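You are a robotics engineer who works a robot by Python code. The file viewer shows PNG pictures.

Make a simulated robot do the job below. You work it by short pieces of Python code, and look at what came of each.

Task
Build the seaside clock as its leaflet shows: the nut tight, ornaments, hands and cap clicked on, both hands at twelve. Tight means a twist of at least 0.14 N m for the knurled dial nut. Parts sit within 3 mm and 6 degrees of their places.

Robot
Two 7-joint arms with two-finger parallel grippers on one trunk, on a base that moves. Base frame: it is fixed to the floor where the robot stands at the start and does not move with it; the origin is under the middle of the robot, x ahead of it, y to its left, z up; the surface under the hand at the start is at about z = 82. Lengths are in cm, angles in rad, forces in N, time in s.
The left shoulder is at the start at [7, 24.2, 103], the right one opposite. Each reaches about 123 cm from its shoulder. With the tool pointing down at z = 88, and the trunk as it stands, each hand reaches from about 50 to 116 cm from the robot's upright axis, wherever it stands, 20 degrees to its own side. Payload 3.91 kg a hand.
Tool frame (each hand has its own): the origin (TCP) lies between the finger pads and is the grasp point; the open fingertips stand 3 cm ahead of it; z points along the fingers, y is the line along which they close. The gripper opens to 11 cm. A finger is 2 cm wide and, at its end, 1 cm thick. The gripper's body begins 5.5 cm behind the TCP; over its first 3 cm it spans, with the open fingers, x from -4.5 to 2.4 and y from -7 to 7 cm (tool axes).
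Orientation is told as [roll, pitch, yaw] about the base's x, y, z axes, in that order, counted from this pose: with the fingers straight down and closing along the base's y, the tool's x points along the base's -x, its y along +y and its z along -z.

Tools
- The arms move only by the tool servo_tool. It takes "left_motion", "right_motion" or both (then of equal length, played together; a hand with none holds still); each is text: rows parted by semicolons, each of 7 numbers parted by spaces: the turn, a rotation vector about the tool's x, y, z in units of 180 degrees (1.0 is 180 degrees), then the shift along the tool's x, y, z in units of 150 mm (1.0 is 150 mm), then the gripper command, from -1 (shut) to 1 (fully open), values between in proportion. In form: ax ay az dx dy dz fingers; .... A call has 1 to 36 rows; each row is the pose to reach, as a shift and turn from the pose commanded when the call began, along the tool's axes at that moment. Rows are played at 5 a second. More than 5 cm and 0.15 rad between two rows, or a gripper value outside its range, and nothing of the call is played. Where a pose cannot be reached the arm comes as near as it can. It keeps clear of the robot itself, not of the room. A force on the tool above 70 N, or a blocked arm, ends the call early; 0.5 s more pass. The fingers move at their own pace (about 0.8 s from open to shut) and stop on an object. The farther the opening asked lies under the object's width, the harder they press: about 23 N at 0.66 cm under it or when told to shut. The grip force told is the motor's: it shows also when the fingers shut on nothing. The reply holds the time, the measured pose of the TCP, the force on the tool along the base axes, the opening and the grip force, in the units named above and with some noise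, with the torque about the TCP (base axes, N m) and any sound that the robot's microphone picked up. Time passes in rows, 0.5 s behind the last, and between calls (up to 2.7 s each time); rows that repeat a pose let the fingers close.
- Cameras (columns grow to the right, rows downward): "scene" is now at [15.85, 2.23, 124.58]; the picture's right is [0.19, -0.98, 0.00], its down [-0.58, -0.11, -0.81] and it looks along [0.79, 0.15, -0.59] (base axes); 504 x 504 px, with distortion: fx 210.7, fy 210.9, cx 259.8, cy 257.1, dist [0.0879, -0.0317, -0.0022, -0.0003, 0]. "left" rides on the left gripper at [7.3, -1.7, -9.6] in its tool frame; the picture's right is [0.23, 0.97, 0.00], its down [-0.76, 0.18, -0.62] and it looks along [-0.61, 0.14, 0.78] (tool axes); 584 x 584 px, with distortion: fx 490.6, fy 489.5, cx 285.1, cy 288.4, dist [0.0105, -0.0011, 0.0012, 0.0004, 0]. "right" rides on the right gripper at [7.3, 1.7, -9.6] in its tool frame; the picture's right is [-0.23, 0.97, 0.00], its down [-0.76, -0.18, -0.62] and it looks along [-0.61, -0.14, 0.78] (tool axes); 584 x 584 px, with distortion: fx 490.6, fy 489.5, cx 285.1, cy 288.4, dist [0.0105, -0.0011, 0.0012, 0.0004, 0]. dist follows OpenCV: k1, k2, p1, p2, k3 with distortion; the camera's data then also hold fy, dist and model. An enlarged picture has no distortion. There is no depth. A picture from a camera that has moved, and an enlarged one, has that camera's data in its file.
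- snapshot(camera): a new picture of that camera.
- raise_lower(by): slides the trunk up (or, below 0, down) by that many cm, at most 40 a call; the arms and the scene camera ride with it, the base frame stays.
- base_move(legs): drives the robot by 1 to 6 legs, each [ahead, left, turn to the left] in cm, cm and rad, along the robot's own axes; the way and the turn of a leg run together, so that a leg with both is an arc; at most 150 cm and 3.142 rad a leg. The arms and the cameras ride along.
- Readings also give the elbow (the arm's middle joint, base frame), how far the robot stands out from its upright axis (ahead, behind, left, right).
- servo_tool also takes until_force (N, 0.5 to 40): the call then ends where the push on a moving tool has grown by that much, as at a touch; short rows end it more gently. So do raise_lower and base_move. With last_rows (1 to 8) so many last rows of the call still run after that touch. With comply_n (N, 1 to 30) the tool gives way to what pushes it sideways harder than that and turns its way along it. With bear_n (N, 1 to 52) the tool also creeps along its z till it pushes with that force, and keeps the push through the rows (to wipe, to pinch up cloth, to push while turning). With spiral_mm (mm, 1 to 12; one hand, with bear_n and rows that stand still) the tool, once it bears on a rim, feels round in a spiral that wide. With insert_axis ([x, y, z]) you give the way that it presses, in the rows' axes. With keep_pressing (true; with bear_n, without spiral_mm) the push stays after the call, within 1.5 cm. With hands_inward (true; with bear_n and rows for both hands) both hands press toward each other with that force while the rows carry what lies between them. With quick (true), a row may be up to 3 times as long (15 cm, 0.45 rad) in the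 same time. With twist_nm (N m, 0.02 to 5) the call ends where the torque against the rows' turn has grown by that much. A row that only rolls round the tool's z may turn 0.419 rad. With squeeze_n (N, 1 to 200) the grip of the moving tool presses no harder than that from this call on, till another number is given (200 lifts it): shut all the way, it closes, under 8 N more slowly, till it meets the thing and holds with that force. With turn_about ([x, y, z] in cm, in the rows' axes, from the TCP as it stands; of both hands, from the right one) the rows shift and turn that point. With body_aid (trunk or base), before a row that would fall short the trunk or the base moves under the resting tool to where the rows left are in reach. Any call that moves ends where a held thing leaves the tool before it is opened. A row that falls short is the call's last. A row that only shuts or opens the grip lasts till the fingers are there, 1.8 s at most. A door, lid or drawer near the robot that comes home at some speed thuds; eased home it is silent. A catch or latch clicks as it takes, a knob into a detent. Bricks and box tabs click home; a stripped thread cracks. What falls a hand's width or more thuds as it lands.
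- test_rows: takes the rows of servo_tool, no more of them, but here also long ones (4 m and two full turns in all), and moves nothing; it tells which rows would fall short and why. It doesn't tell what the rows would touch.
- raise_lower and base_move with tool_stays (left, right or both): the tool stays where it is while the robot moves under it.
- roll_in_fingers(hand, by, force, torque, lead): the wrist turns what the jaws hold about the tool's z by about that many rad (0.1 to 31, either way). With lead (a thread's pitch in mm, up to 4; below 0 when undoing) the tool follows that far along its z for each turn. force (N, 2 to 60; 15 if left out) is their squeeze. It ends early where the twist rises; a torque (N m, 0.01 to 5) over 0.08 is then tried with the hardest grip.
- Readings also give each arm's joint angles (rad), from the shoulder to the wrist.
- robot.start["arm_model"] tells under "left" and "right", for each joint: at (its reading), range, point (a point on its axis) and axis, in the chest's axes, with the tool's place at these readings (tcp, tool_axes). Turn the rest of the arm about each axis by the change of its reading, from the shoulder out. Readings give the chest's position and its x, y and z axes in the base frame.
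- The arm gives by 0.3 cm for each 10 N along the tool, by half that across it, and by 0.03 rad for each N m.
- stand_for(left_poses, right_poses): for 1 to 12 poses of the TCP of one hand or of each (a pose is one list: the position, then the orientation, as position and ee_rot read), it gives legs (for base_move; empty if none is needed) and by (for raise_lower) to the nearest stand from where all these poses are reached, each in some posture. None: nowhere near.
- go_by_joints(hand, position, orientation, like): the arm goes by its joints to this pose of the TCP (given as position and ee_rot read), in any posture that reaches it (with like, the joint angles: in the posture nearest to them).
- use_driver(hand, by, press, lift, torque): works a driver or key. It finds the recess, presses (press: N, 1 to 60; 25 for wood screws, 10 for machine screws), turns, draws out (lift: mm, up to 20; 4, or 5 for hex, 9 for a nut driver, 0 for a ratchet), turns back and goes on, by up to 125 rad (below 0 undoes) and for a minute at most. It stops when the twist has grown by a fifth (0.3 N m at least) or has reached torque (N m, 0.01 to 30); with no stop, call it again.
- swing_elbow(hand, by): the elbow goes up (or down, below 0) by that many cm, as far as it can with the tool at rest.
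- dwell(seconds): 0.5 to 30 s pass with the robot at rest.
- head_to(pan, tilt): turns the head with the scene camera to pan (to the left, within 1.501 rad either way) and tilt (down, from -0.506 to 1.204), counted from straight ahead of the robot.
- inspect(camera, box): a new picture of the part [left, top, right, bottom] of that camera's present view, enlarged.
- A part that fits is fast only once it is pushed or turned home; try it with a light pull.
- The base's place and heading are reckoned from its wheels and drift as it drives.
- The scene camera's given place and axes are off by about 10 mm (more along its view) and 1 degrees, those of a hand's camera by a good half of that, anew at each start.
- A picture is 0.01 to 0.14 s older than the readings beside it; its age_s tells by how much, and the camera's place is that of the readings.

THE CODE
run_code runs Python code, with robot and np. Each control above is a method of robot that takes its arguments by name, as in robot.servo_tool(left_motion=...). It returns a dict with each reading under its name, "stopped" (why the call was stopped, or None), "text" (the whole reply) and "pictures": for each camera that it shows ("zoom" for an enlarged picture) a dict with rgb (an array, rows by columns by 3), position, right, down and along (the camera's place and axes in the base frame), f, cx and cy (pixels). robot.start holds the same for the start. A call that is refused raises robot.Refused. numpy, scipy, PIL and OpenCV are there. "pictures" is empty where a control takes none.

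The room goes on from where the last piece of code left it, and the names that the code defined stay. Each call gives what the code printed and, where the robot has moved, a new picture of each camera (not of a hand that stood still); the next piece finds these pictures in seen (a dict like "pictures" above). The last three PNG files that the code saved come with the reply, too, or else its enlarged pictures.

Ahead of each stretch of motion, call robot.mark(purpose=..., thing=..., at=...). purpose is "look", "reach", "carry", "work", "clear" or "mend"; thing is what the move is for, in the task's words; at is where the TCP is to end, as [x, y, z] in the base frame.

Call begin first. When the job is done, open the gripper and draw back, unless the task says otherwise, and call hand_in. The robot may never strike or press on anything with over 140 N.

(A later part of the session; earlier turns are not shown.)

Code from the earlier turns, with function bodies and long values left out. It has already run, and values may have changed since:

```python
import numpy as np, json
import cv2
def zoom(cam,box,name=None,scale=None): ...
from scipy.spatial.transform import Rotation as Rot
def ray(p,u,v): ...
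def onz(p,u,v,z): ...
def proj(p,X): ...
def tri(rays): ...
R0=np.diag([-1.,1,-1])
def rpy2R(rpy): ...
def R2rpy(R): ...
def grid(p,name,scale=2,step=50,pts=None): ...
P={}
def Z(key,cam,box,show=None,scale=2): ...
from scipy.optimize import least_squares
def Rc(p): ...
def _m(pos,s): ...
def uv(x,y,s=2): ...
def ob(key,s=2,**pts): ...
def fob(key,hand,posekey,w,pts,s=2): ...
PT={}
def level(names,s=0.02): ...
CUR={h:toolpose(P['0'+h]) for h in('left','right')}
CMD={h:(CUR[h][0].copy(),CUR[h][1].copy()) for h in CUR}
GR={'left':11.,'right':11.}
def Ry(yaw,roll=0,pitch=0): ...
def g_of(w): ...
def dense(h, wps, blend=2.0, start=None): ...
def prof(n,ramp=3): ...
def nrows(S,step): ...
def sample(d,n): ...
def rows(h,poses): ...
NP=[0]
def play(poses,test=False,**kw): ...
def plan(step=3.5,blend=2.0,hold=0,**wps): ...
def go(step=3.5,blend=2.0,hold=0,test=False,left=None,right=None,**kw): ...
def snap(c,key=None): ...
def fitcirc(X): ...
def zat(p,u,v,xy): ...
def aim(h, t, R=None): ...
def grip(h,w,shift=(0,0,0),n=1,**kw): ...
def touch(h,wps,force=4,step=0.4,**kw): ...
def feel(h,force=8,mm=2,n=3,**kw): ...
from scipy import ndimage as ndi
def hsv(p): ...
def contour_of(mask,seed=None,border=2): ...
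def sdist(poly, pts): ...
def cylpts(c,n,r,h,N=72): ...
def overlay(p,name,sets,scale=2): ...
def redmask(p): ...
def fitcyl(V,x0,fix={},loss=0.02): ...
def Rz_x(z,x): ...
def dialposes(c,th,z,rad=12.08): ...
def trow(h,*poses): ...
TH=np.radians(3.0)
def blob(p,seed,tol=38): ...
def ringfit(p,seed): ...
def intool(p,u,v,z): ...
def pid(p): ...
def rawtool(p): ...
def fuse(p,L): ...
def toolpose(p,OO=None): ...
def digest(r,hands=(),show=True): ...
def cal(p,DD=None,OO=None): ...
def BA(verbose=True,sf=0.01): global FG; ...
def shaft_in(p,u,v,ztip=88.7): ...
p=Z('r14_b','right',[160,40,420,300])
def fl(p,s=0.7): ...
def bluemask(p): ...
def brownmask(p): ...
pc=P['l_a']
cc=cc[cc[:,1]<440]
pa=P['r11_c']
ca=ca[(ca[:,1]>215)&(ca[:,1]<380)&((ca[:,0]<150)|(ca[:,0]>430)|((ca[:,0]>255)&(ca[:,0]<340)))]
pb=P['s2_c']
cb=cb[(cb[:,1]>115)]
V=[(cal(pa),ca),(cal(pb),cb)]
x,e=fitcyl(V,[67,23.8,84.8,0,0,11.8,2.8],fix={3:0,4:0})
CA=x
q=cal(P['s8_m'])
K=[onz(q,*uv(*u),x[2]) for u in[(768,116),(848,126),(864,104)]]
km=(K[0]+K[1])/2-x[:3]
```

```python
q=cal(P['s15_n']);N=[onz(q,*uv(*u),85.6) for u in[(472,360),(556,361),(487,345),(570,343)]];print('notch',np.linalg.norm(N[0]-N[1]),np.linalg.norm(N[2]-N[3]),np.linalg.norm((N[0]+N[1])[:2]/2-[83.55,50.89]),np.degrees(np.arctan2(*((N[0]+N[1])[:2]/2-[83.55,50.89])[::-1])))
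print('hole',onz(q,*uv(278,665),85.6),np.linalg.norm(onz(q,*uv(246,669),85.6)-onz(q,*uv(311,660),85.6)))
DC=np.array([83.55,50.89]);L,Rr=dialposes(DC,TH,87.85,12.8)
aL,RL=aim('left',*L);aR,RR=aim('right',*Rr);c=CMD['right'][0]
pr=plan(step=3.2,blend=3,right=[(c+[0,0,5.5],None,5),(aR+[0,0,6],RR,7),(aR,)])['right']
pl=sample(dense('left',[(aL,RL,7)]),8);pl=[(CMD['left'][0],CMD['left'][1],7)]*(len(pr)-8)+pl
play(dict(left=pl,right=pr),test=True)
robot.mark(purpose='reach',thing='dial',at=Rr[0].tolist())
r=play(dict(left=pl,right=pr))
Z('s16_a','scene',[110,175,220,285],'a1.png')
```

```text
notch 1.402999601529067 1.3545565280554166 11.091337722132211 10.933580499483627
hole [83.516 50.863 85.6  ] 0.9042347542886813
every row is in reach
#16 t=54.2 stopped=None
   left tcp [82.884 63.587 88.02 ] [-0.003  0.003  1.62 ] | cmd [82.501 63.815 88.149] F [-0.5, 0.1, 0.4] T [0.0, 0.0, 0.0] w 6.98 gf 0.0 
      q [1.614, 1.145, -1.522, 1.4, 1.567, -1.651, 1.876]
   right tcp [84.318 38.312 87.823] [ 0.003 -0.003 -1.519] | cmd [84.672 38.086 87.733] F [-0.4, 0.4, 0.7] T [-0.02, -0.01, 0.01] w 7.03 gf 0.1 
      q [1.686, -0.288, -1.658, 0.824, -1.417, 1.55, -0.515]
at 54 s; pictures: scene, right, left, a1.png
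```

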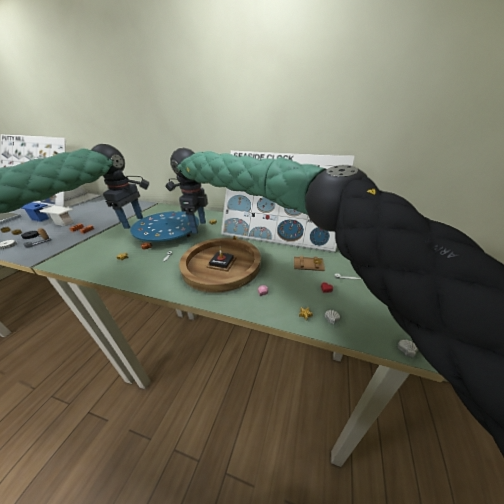

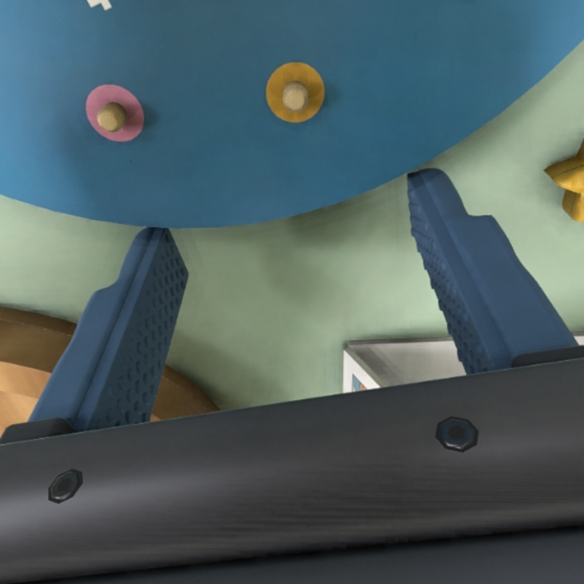

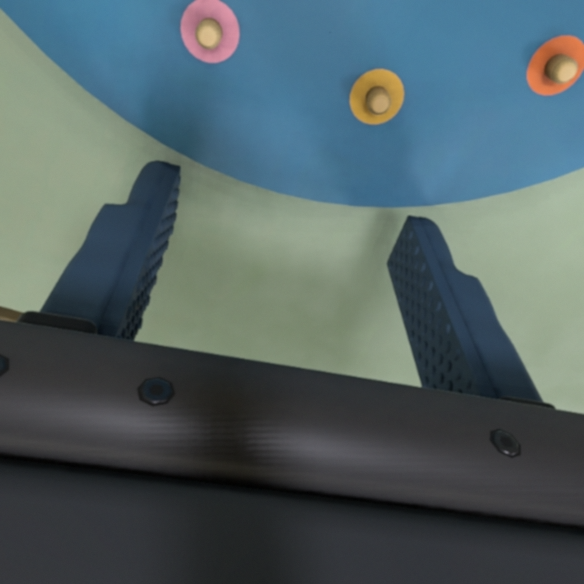

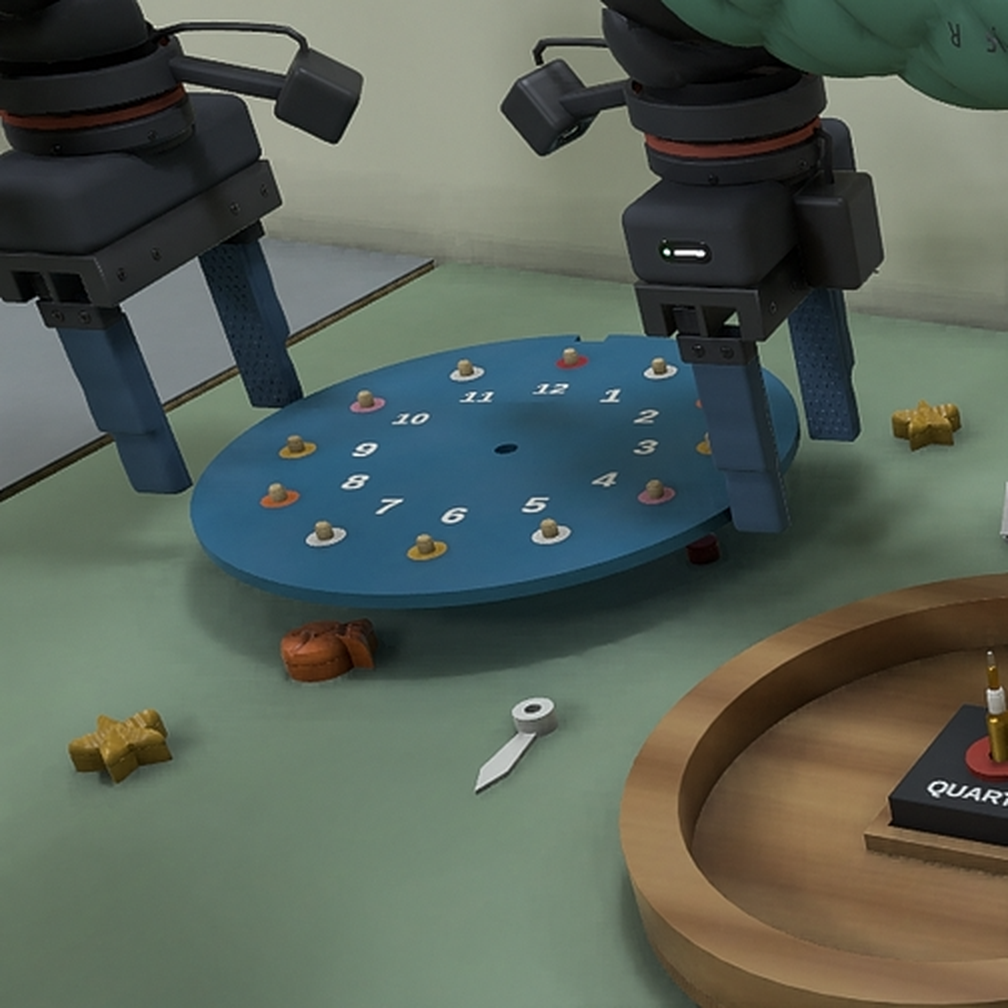

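```python
RP=8.6
def pegxy(c,yaw,k,rp=None):
    a=yaw-np.radians(30*k);return np.array(c[:2])+(rp or RP)*np.array([np.cos(a),np.sin(a)])
def backz(q,pts,z):
    pts=np.asarray(pts,float)
    if q.get('dist') is not None:
        K=np.array([[q['f'],0,q['cx']],[0,q['fy'],q['cy']],[0,0,1]]);xy=cv2.undistortPoints(pts[None],K,np.array(q['dist']))[:,0] if False else cv2.undistortPoints(pts.reshape(-1,1,2),K,np.array(q['dist'])).reshape(-1,2)
    else: xy=(pts-[q['cx'],q['cy']])/[q['f'],q['fy']]
    d=q['along']+xy[:,:1]*q['right']+xy[:,1:]*q['down'];return q['position']+d*((z-q['position'][2])/d[:,2])[:,None]
def edge_rays(p,q,c,z,r,n=48,span=0.25,ang=None):
    # strongest colour edge along radial lines round a circle (sub-pixel)
    f=fl(p,0.6);th=np.linspace(0,2*np.pi,n,endpoint=False) if ang is None else ang;rr=np.linspace(r-span,r+span,41);out=[]
    for a in th:
        X=np.c_[c[0]+rr*np.cos(a),c[1]+rr*np.sin(a),np.full(len(rr),z)];u=proj(q,X)
        if u.min()<2 or u.max()>f.shape[0]-3: continue
        v=np.stack([ndi.map_coordinates(f[...,k],[u[:,1],u[:,0]],order=1) for k in range(3)],1)
        b=v[:,2]-v[:,0];g=np.gradient(b)*SGN[0];i=np.argmax(g)
        if 2<i<38 and abs(b[-3:].mean()-b[:3].mean())>20:
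            w=np.clip(g[i-3 if i>3 else 0:i+4],0,None)**2;j=(np.arange(i-3 if i>3 else 0,i+4)[:len(w)]*w).sum()/w.sum()
            out.append([np.interp(j,np.arange(41),u[:,k]) for k in range(2)])
    return np.array(out).reshape(-1,2)
SGN=[1]
def dialfit(ps,x0,ks,edge=False,fixz=False,RR=0.69,verbose=True):
    # x = cx,cy,z,yaw ; ps = pictures (same frame of errors)
    x=np.array(x0,float)
    for span in(0.45,0.2):
        dat=[]
        for p in ps:
            q=cal(p)
            for k in ks:
                SGN[0]=1;e=edge_rays(p,q,pegxy(x,x[3],k),x[2],RR if span<.3 else RR+.1,span=span)
                if len(e)>14: dat.append((q,k,e))
            if edge:
                SGN[0]=-1;e=edge_rays(p,q,x[:2],x[2],11.78,n=360,span=span+.1)
                if len(e)>10: dat.append((q,None,e))
        def f(y):
            z=x0[2] if fixz else y[2]
            r=[np.linalg.norm(backz(q,e,z)[:,:2]-(pegxy(y,y[3],k) if k is not None else y[:2]),axis=1)-(y[4] if k is not None else y[5]) for q,k,e in dat]
            return np.concatenate(r+[[(y[4]-RR)*.3,(y[5]-11.78)*.1,(y[2]-x0[2])*(1 if fixz else 1e-3)]])
        s=least_squares(f,np.r_[x[:4],RR,11.78],loss='cauchy',f_scale=0.015);x=s.x
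    if verbose: print('dialfit',x[:3],np.degrees(x[3]).round(2),x[4:],'med',np.median(abs(s.fun)).round(4),[(k,len(e)) for q,k,e in dat])
    return x
g=[83.55,50.89,85.6,np.radians(10.9)]
for h,ks in(('left',[8,9,10]),('right',[2,3,4])):
    x=dialfit([P['16'+h]],g,ks,edge=True);t,R=CUR[h];print(h,'centre in tool',R.T@(x[:3]-t))
x=dialfit([P['s16_a']],g,range(12),fixz=True)
x=dialfit([P['s15_d']],g,range(12))
```

```text
dialfit [83.553 50.777 85.571] 11.06 [ 0.701 11.774] med 0.0038 [(8, 35), (9, 48), (10, 35), (None, 81)]
left centre in tool [12.821 -0.026  2.485]
dialfit [83.534 50.848 85.543] 11.02 [ 0.699 11.77 ] med 0.003 [(3, 48), (4, 48), (None, 77)]
right centre in tool [12.566 -0.141  2.246]
dialfit [83.585 50.946 85.6  ] 11.06 [ 0.701 11.78 ] med 0.0358 [(0, 40), (1, 38), (3, 18), (4, 42), (5, 42), (6, 41), (7, 43), (8, 41), (9, 40), (10, 40), (11, 41)]
dialfit [83.367 50.767 85.728] 11.04 [ 0.703 11.78 ] med 0.0271 [(0, 42), (1, 41), (2, 42), (3, 42), (4, 42), (5, 43), (6, 43), (7, 42), (8, 42), (9, 42), (10, 43), (11, 41)]
at 54 s; pictures: none, as the robot has not moved
```

```python
cL,RL=CMD['left'];cR,RR=CMD['right']
dL=CUR['left'][1]@np.array([0.52,-0.026,0.2]);dR=CUR['right'][1]@np.array([0.27,-0.14,-0.03])
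robot.mark(purpose='reach',thing='dial',at=(CUR['right'][0]+dR).tolist())
r=play(dict(left=[(cL+dL*k,RL,7) for k in(.5,1)],right=[(cR+dR*k,RR,7) for k in(.5,1)]))
def both(pl,pr,force=10,**kw):
    off={h:CMD[h][0]-CUR[h][0] for h in CMD}
    r=play(dict(left=pl,right=pr),bear_n=force,hands_inward=True,**kw)
    return r
r=both([(CMD['left'][0],RL,7)]*5,[(CMD['right'][0],RR,7)]*5)
print(r['text'])
for h,ks in(('left',[8,9,10]),('right',[2,3,4])):
    x=dialfit([P['%d%s'%(NP[0],h)]],g,ks,edge=True);t,R=CUR[h];print(h,'centre in tool',R.T@(x[:3]-t))
```

```text
#17 t=54.9 stopped=None
   left tcp [82.918 63.133 87.738] [-0.001  0.002  1.621] | cmd [82.554 63.297 87.95 ] F [0.0, 2.2, 0.4] T [0.08, 0.06, -0.07] w 6.99 gf 0.0 
      q [1.611, 1.141, -1.52, 1.407, 1.566, -1.649, 1.887]
   right tcp [84.262 38.494 87.87 ] [ 0.002 -0.004 -1.522] | cmd [84.518 38.349 87.762] F [0.4, -1.2, 0.5] T [-0.03, -0.04, -0.05] w 7.08 gf 0.7 
      q [1.686, -0.293, -1.658, 0.819, -1.417, 1.552, -0.515]
#18 t=56.1 stopped=None
   left tcp [82.785 62.979 87.695] [ 0.003 -0.003  1.614] | cmd [82.554 63.297 87.95 ] F [-3.2, 9.6, 1.2] T [0.2, 0.09, -0.34] w 7.07 gf 1.2 
      q [1.611, 1.141, -1.522, 1.41, 1.56, -1.653, 1.881]
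   right tcp [84.296 38.532 87.801] [ 0.006 -0.012 -1.527] | cmd [84.518 38.349 87.762] F [2.6, -10.5, 0.7] T [-0.24, -0.07, -0.15] w 7.09 gf 1.0 
      q [1.688, -0.298, -1.662, 0.81, -1.421, 1.555, -0.511]
time_s: 56.1
left_position: [82.85, 63.01, 87.75]
left_ee_rot: [0.003, -0.003, 1.614]
left_ft_force: [-3.2, 9.6, 1.2]
left_mean force: [-2.44, 7.71, 1.08]
left_ft_torque: [0.2, 0.09, -0.34]
left_grip_width: 7.07
left_gripper_force: 1.2
left_joint angles: [1.611, 1.141, -1.522, 1.41, 1.56, -1.653, 1.881]
left_elbow: [32.84, 71.86, 103.46]
right_position: [84.33, 38.48, 87.79]
right_ee_rot: [0.006, -0.011, -1.527]
right_ft_force: [2.6, -10.5, 0.7]
right_mean force: [2.16, -7.74, 0.83]
right_ft_torque: [-0.24, -0.07, -0.15]
right_grip_width: 7.09
right_gripper_force: 1.0
right_joint angles: [1.688, -0.298, -1.662, 0.81, -1.421, 1.555, -0.511]
right_elbow: [57.22, -5.05, 108.29]
left joints allow a turn about the tool's z of: [4.887, -1.047]
right joints allow a turn about the tool's z of: [3.491, -2.443]
trunk travel left (down, up): [-47.0, 47.0]
robot x, y, heading: [-0.12, 0.03, 0.002]
stands out: [90.0, 27.0, 80.3, 32.1]
chest position: [1.1, 0.63, 102.41]
chest axes: [[0.9999, -0.0001, -0.0103], [0.0, 1.0, -0.0067], [0.0103, 0.0067, 0.9999]]
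head pan, tilt: [0.188, 0.623]
dialfit [83.53  50.771 85.543] 11.68 [ 0.701 11.771] med 0.0039 [(8, 41), (9, 48), (10, 48), (None, 77)]
left centre in tool [12.234 -0.227  2.121]
dialfit [83.565 50.718 85.508] 11.55 [ 0.699 11.774] med 0.0037 [(3, 48), (4, 48), (None, 77)]
right centre in tool [12.233 -0.21   2.147]
at 56 s; pictures: scene, left
```

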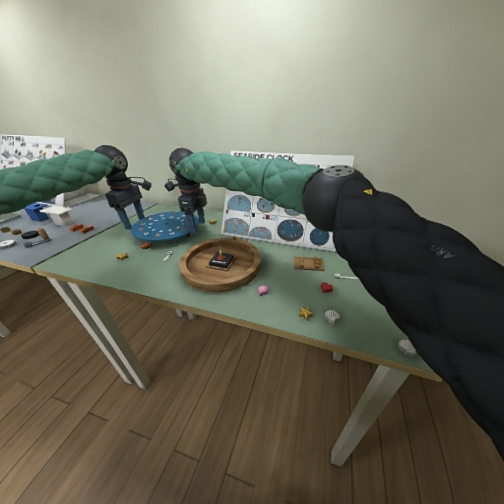

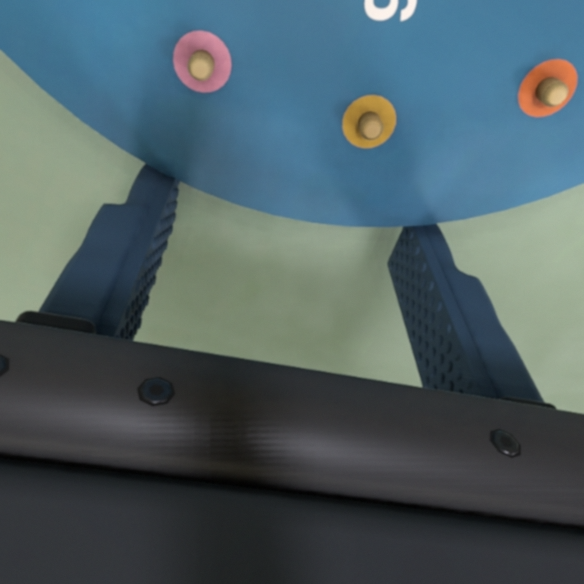

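```python
def rigid(c0,seq):
    # seq: list of (displacement of the centre, turn about z)
    out={}
    for h in('left','right'):
        t,R=CMD[h];pm=CUR[h][0];out[h]=[]
        for d,a in seq:
            Rz=Rot.from_rotvec([0,0,a]).as_matrix();out[h].append((t+np.array(d)+(Rz-np.eye(3))@(pm-c0),Rz@R,GR[h]))
    return out
def dialnow(g):
    o=[]
    for h,ks in(('left',[8,9,10]),('right',[2,3,4])):
        x=dialfit([P['%d%s'%(NP[0],h)]],g,ks,edge=True);t,R=CUR[h];print(h,'centre in tool',R.T@(x[:3]-t));o.append(x[:4])
    return np.mean(o,0)
c0=np.array([83.55,50.75,85.5])
ps=rigid(c0,[([0,0,5.5*u],0) for u in prof(8)])
robot.mark(purpose='carry',thing='dial',at=[64.2,11.9,87.9])
r=both(ps['left'],ps['right'])
gx=dialnow([83.55,50.75,91.0,np.radians(11.6)])
Z('s19_a','scene',[110,160,220,270],'a1.png')
```

```text
#19 t=58.2 stopped=None
   left tcp [82.81  63.086 93.025] [ 0.001 -0.004  1.616] | cmd [82.554 63.297 93.45 ] F [-1.3, 9.8, -1.4] T [0.22, 0.09, -0.23] w 7.07 gf 0.9 
      q [1.655, 1.131, -1.482, 1.396, 1.564, -1.735, 1.881]
   right tcp [84.331 38.636 93.333] [ 0.004 -0.011 -1.524] | cmd [84.518 38.349 93.262] F [2.3, -9.5, -1.0] T [-0.24, -0.03, -0.12] w 7.09 gf 1.2 
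      q [1.742, -0.307, -1.628, 0.782, -1.393, 1.607, -0.527]
dialfit [83.587 50.884 90.87 ] 11.82 [ 0.701 11.765] med 0.0029 [(8, 41), (9, 48), (10, 48), (None, 77)]
left centre in tool [12.234 -0.229  2.101]
dialfit [83.535 50.823 91.035] 11.87 [ 0.7   11.776] med 0.0039 [(3, 48), (4, 48), (None, 78)]
right centre in tool [12.235 -0.236  2.161]
at 58 s; pictures: scene, right, left, a1.png
```

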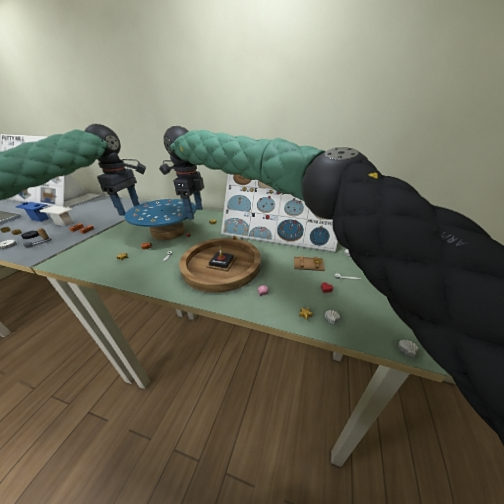

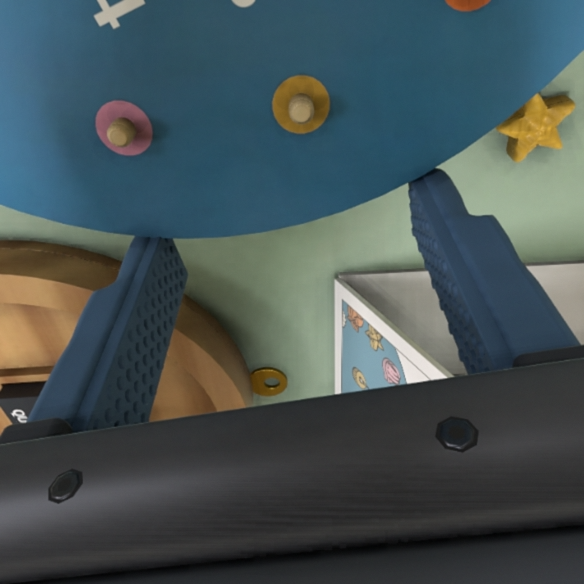

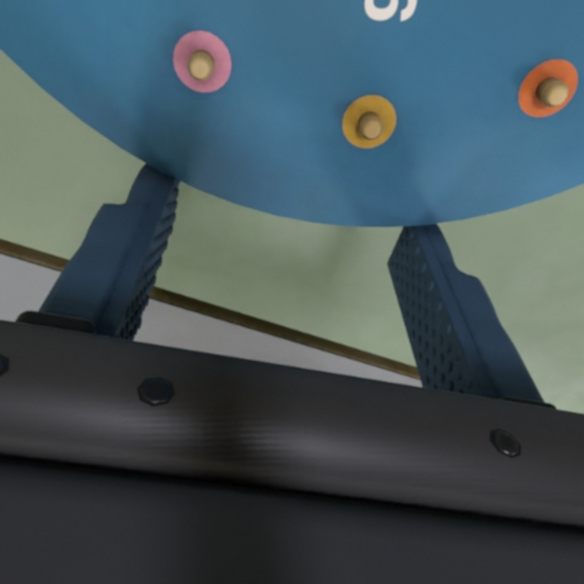

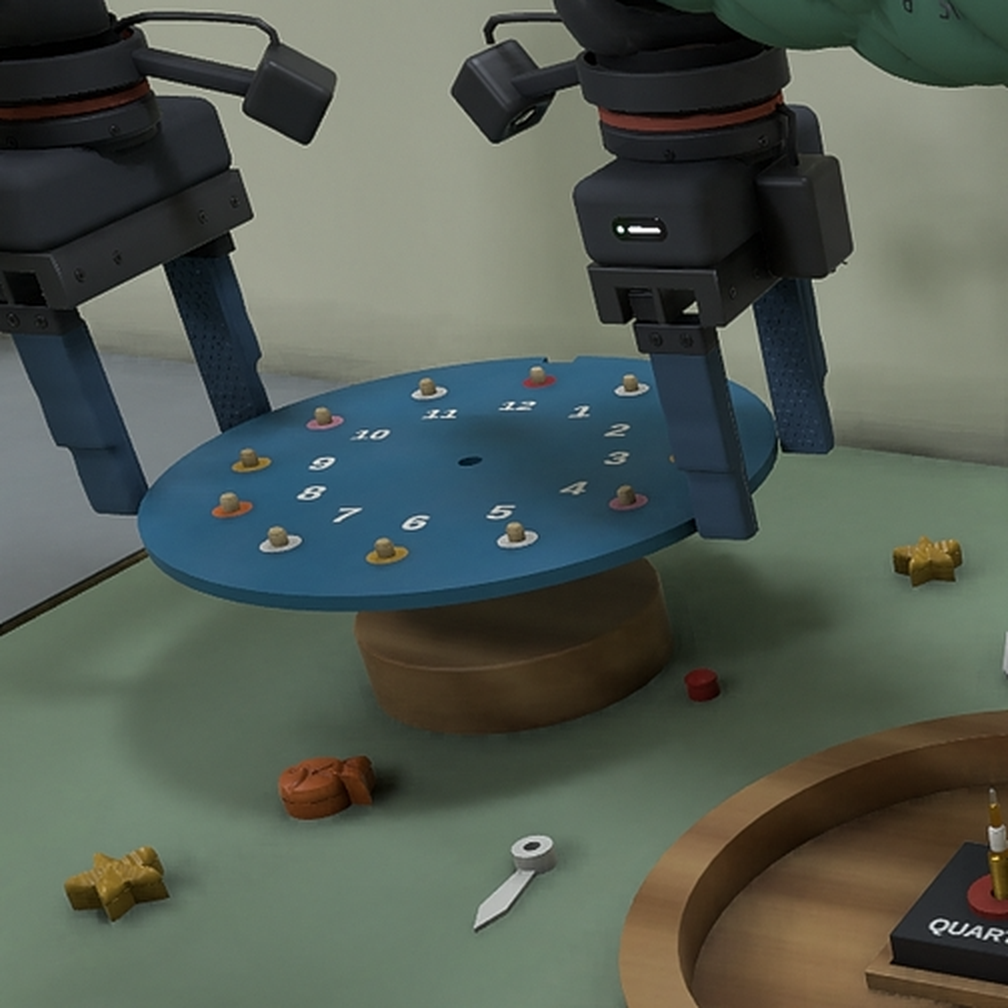

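```python
SH=np.array([67.12,23.74,84.49]);YC=np.radians(-5.6)
c0=gx[:3];d=np.r_[SH[:2]-c0[:2],0];da=YC-gx[3]
u=prof(20,4)
seq=[(d*k+[0,0,-0.8*max(0,(k-.85)/.15)],da*k) for k in u]
ps=rigid(c0,seq);play(ps,test=True)
r=both(ps['left'],ps['right'])
gx=dialnow([SH[0],SH[1],90.15,YC])
Z('s20_a','scene',[165,190,275,300],'a1.png');x=dialfit([P['s20_a']],gx,range(12),fixz=True)
```

```text
every row is in reach
#20 t=62.6 stopped=None
   left tcp [69.672 32.944 92.427] [-0.002  0.008  1.325] | cmd [69.814 35.846 92.65 ] F [1.1, 3.2, -0.6] T [-0.33, 0.17, 0.09] w 7.0 gf 0.0 
      q [1.569, 1.068, -1.377, 1.99, 1.644, -1.737, 2.253]
   right tcp [64.4   14.319 92.468] [ 0.003  0.012 -1.824] | cmd [64.38  11.566 92.462] F [-1.4, -3.8, 1.7] T [0.54, -0.18, 0.0] w 7.02 gf 0.0 
      q [1.784, 0.288, -1.616, 1.85, -1.386, 1.515, 0.237]
dialfit [63.19  18.584 90.144] -16.27 [ 0.69 11.78] med 0.0 []
left centre in tool [15.487  2.799  2.4  ]
dialfit [67.088 24.119 90.142] -5.2 [ 0.69 11.78] med 0.0 []
right centre in tool [10.131  0.141  2.451]
code44:19: RuntimeWarning: invalid value encountered in scalar divide
  w=np.clip(g[i-3 if i>3 else 0:i+4],0,None)**2;j=(np.arange(i-3 if i>3 else 0,i+4)[:len(w)]*w).sum()/w.sum()
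Traceback (most recent call last):
  File "code47", line 8, in <module>
    Z('s20_a','scene',[165,190,275,300],'a1.png');x=dialfit([P['s20_a']],gx,range(12),fixz=True)
                                                    ~~~~~~~^^^^^^^^^^^^^^^^^^^^^^^^^^^^^^^^^^^^^
  File "code44", line 40, in dialfit
    s=least_squares(f,np.r_[x[:4],RR,11.78],loss='cauchy',f_scale=0.015);x=s.x
ValueError: Residuals are not finite in the initial point.
at 63 s; pictures: scene, right, left, a1.png
```

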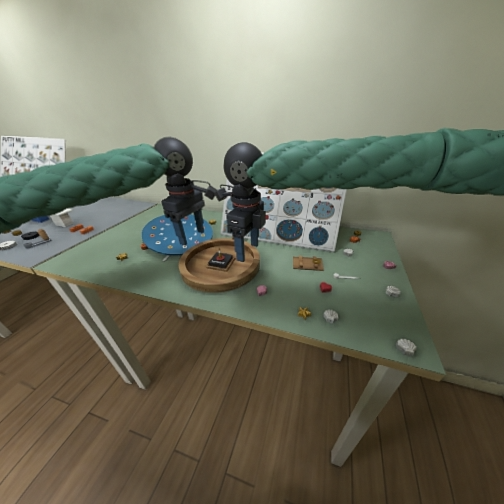

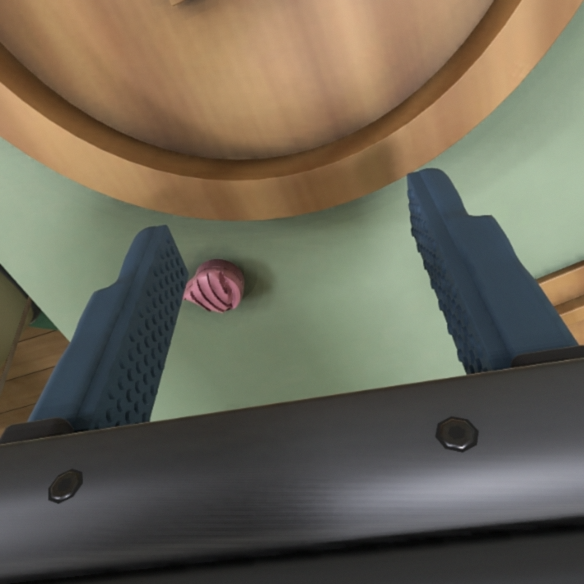

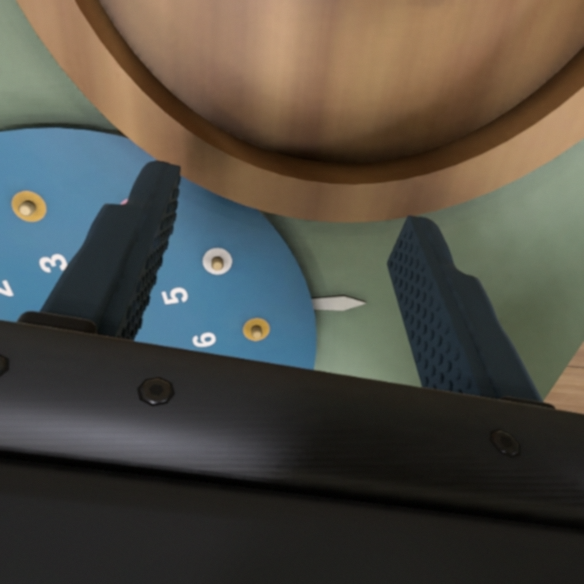

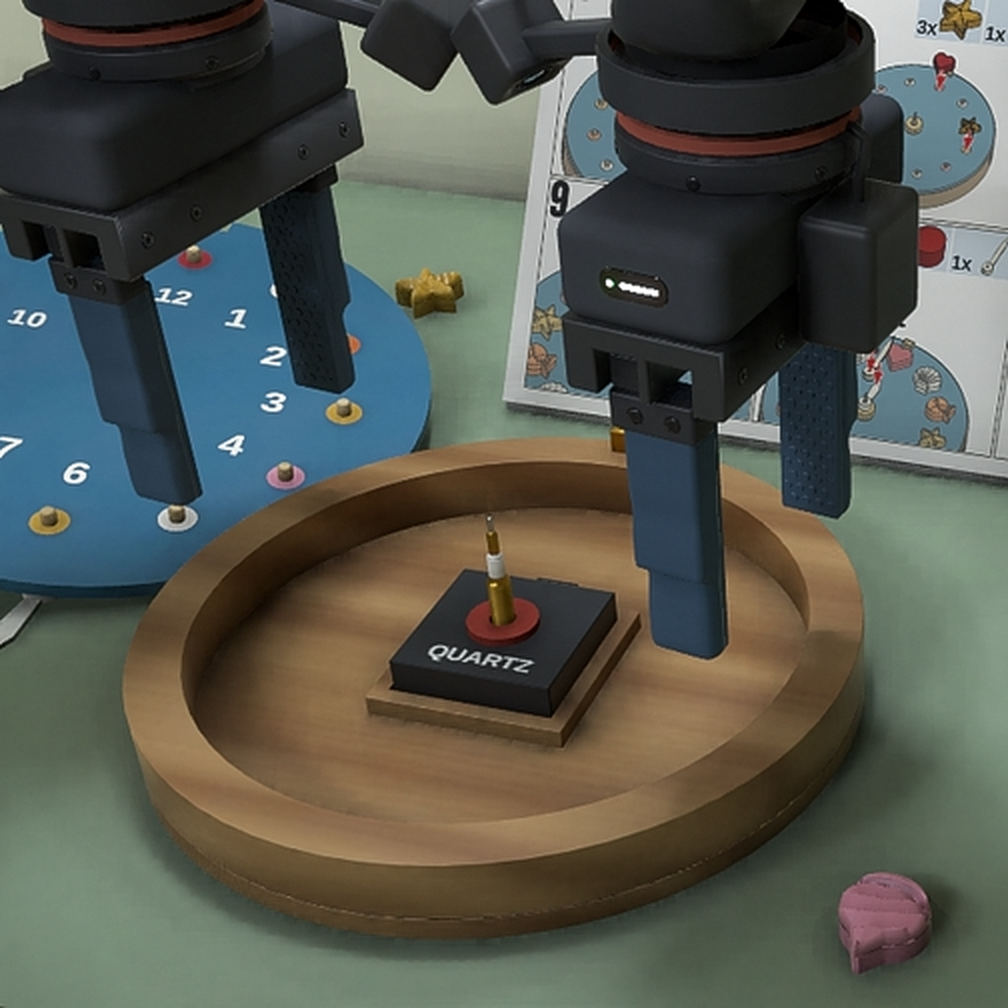

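```python
print(r['text'])
Z('s20_b','scene',[110,195,220,290],'a1.png');Z('l20_a','left',[0,100,400,420],'a2.png')
```

```text
time_s: 62.6
left_position: [69.73, 32.98, 92.4]
left_ee_rot: [-0.002, 0.007, 1.326]
left_ft_force: [1.1, 3.2, -0.6]
left_ft_torque: [-0.33, 0.17, 0.09]
left_grip_width: 7.0
left_gripper_force: 0.0
left_joint angles: [1.569, 1.068, -1.377, 1.99, 1.644, -1.737, 2.253]
left_elbow: [36.02, 69.73, 103.09]
right_position: [64.39, 14.32, 92.44]
right_ee_rot: [0.002, 0.014, -1.824]
right_ft_force: [-1.4, -3.8, 1.7]
right_ft_torque: [0.54, -0.18, 0.0]
right_grip_width: 7.02
right_gripper_force: 0.0
right_joint angles: [1.784, 0.288, -1.616, 1.85, -1.386, 1.515, 0.237]
right_elbow: [58.61, -36.34, 113.55]
left joints allow a turn about the tool's z of: [5.236, -0.698]
right joints allow a turn about the tool's z of: [3.491, -3.142]
trunk travel left (down, up): [-47.0, 47.0]
robot x, y, heading: [-0.12, 0.03, 0.002]
stands out: [75.7, 27.0, 79.0, 42.5]
chest position: [1.06, 0.26, 102.46]
chest axes: [[1.0, 0.0, -0.0096], [0.0, 1.0, -0.0031], [0.0096, 0.0031, 0.9999]]
head pan, tilt: [0.188, 0.623]
at 63 s; pictures: a1.png, a2.png
```

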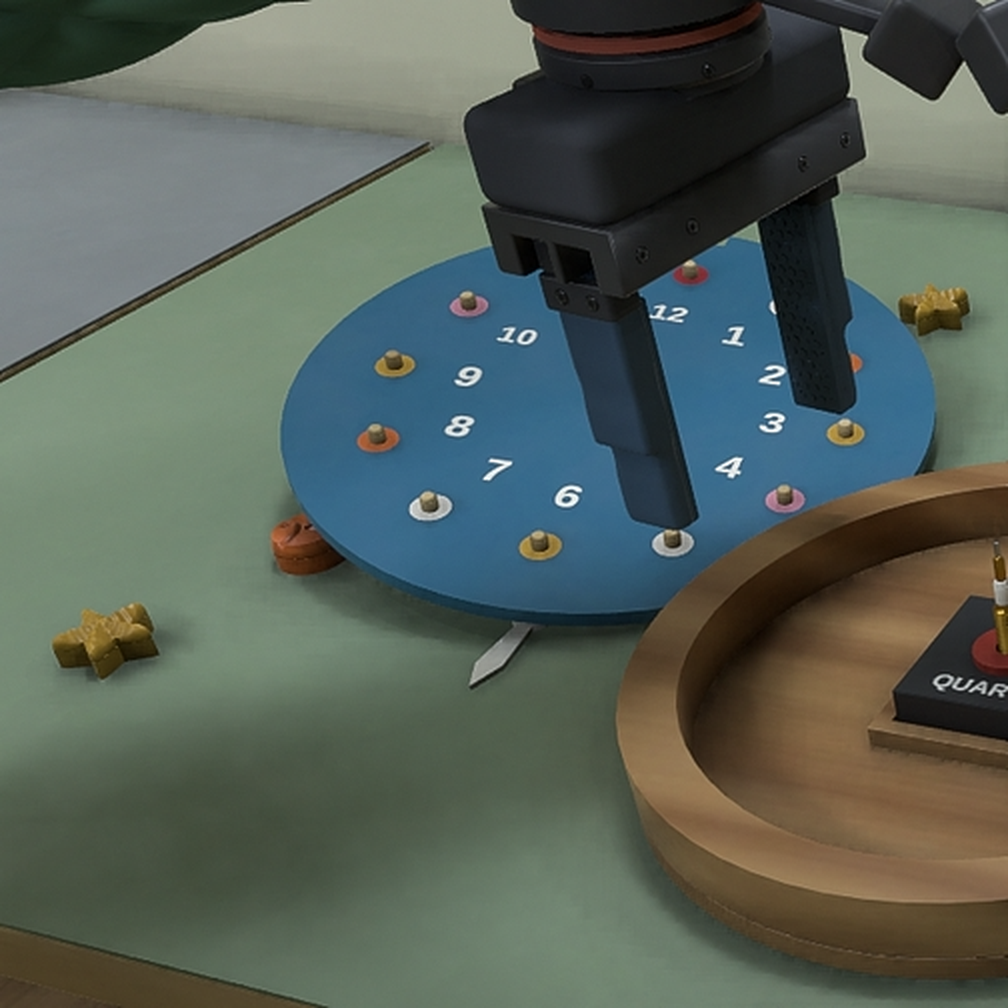

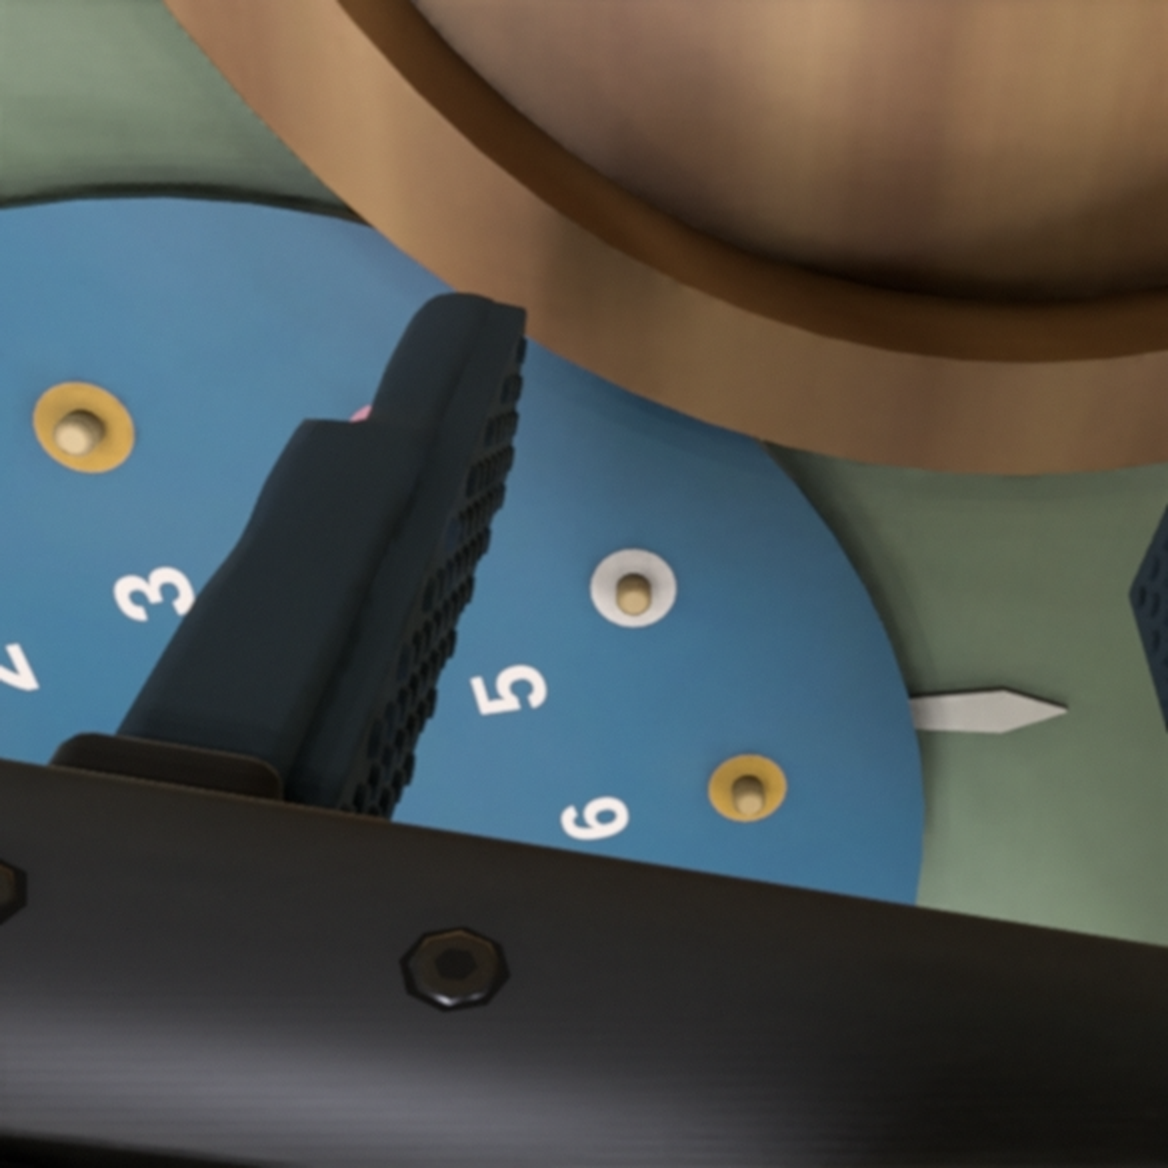

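```python
def dialR(x): return Rot.from_rotvec([x[4],x[5],0]).as_matrix()@Rot.from_rotvec([0,0,x[3]]).as_matrix()
def dialpt(x,k,r=RP,z=0):
    a=-np.radians(30*k);return x[:3]+dialR(x)@np.array([r*np.cos(a),r*np.sin(a),z])
def dial6(obs,x0):
    def f(x): return np.concatenate([(proj(cal(P[key]),dialpt(x,k))[0]-uv(*u))/P[key]['f']*np.linalg.norm(x[:3]-P[key]['position']) for key,k,u in obs])
    s=least_squares(f,x0);print('res',abs(s.fun).max());return s.x
obs=[('s20_b',k,u) for k,u in{0:(690,275),10:(468,305),9:(394,364),8:(377,439),7:(430,507),6:(540,546),5:(672,543),4:(785,499),3:(846,432)}.items()]+[('l20_a',k,u) for k,u in{3:(83,426),5:(633,587),6:(747,788)}.items()]
DX=dial6(obs,np.array([80,45,84,.2,0,0.]));n=dialR(DX)[:,2]
print(DX,'tilt',np.degrees(np.arccos(n[2])),'down dir',np.degrees(np.arctan2(n[1],n[0])))
for k in range(12): print(k,dialpt(DX,k,11.78),dialpt(DX,k,11.78,-.6)[2].round(2),'to case',(np.linalg.norm(dialpt(DX,k,11.78)[:2]-CA[:2])-11.95).round(2))
q=cal(P['s19_a'])
print('stand',fitcirc([onz(q,*uv(*u),85.0) for u in[(356,625),(380,655),(460,672),(560,655),(640,615),(660,580)]]),fitcirc([onz(q,*uv(*u),82.0) for u in[(378,700),(410,723),(480,733),(580,712),(650,675),(673,640)]]))
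print('cap',onz(q,*uv(702,677),82.9),onz(q,*uv(703,700),82),'fish',onz(q,*uv(310,775),83.2),'star2',onz(q,*uv(927,552),83.2))
print('fish now',onz(cal(P['s20_b']),*uv(302,532),83.2))
```

```text
res 0.04167520559211152
[79.9   43.845 85.219  0.133  0.183 -0.13 ] tilt 12.853806903575995 down dir -125.48059165656878
0 [91.46  45.239 87.009] 86.42 to case 20.53
1 [90.753 39.302 85.812] 85.23 to case 16.36
2 [87.138 34.582 84.456] 83.87 to case 10.84
3 [81.584 32.344 83.305] 82.72 to case 4.9
4 [75.579 33.188 82.666] 82.08 to case 0.72
5 [70.732 36.887 82.712] 82.13 to case 1.63
6 [68.341 42.45  83.429] 82.84 to case 6.73
7 [69.048 48.387 84.625] 84.04 to case 12.7
8 [72.662 53.108 85.981] 85.4 to case 17.87
9 [78.216 55.346 87.133] 86.55 to case 21.5
10 [84.222 54.502 87.771] 87.19 to case 23.21
11 [89.069 50.803 87.726] 87.14 to case 22.88
stand (array([83.249, 50.601]), np.float64(5.88098569683051), np.float64(0.10468719369917956)) (array([83.73 , 51.078]), np.float64(5.959449496411038), np.float64(0.1406034286822262))
cap [82.105 42.051 82.9  ] [81.797 42.051 82.   ] fish [72.061 52.837 83.2  ] star2 [94.21  36.945 83.2  ]
fish now [71.888 52.737 83.2  ]
at 63 s; pictures: none, as the robot has not moved
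```

```python
for h in CMD: CMD[h]=(CUR[h][0].copy(),CUR[h][1].copy())
def pegposes(x,up):
    Rd=dialR(x);Rt=Rd@R0
    return {'left':(dialpt(x,9,RP,3+up),Rt),'right':(dialpt(x,3,RP,3+up),Rt)}
pre=pegposes(DX,2.5);print(pre['left'][0],pre['right'][0],R2rpy(pre['left'][1]))
cL,cR=CMD['left'][0],CMD['right'][0]
nD=dialR(DX)[:,2]
wl=[(cL+[1,4,2.5],None,5),(pre['left'][0]+nD*3.5+[0,1.5,0],pre['left'][1],2.2),(pre['left'][0],)]
wr=[(cR+[0,-1,2.5],None,5),(pre['right'][0]+nD*5.5+[-1,-2,0],pre['right'][1],2.2),(pre['right'][0],)]
dl,dr=dense('left',wl,2.5),dense('right',wr,2.5);n=nrows(dr[0][-1],3.6);print(n,dl[0][-1],dr[0][-1])
pl=sample(dl,n-3);pl+=[pl[-1]]*3;pr=sample(dr,n)
print([round(float(np.linalg.norm(a[0]-b[0])),1) for a,b in zip(pl,pr)])
play(dict(left=pl,right=pr),test=True)
seq=[pre,pegposes(DX,0.1),pegposes(np.r_[DX[:2],91,DX[3],0,0],0.1),pegposes(np.r_[SH[:2],90.5,YC,0,0],0.1),pegposes(np.r_[SH[:2],85.45,YC,0,0],0.1)]
mid={'left':(wl[0][0],CMD['left'][1]),'right':(wr[0][0],CMD['right'][1])}
print(robot.test_rows(**{h+'_motion':rows(h,[(s[h][0],s[h][1],1) for s in [mid]+seq]) for h in CMD})['text'])
```

```text
[77.961 51.245 91.978] [80.419 34.452 89.184] [ 0.165 -0.153  0.12 ]
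21 42.32024332202333 64.06786307319159
[20.2, 22.0, 22.9, 23.1, 23.1, 23.1, 23.2, 23.2, 23.2, 23.2, 23.3, 23.3, 23.4, 23.4, 23.4, 22.5, 21.0, 19.6, 18.2, 17.4, 17.2]
every row is in reach
every row is in reach
at 63 s; pictures: scene
```

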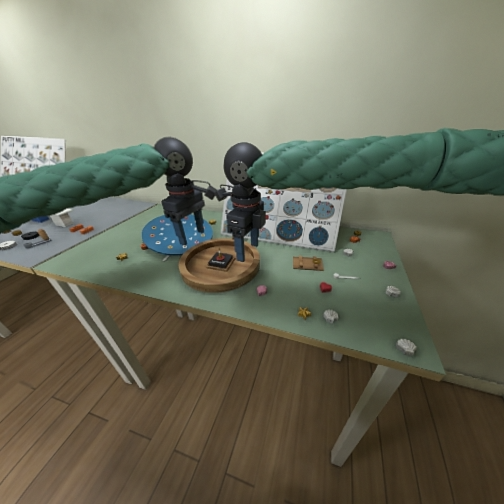

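```python
robot.mark(purpose='mend',thing='dial',at=pre['right'][0].tolist())
r=play(dict(left=pl,right=pr))
Z('l21_a','left',[200,120,380,300],'a1.png');Z('r21_a','right',[200,120,380,300],'a2.png');Z('s21_a','scene',[125,180,215,270],'a3.png')
```

```text
#21 t=67.4 stopped=None
   left tcp [78.043 51.056 92.14 ] [ 0.173 -0.156  0.116] | cmd [77.961 51.245 91.978] F [-0.7, 0.4, 0.4] T [0.0, -0.02, 0.03] w 2.19 gf 0.0 
      q [1.604, 1.159, -1.442, 1.77, 1.37, -1.716, 0.71]
   right tcp [80.407 34.429 88.881] [ 0.158 -0.144  0.119] | cmd [80.419 34.452 89.184] F [0.2, -0.1, 0.1] T [-0.01, -0.02, 0.0] w 2.23 gf 0.0 
      q [1.649, -0.072, -1.562, 1.234, -1.58, 1.393, -1.958]
at 67 s; pictures: scene, right, left, a1.png, a2.png, a3.png
```

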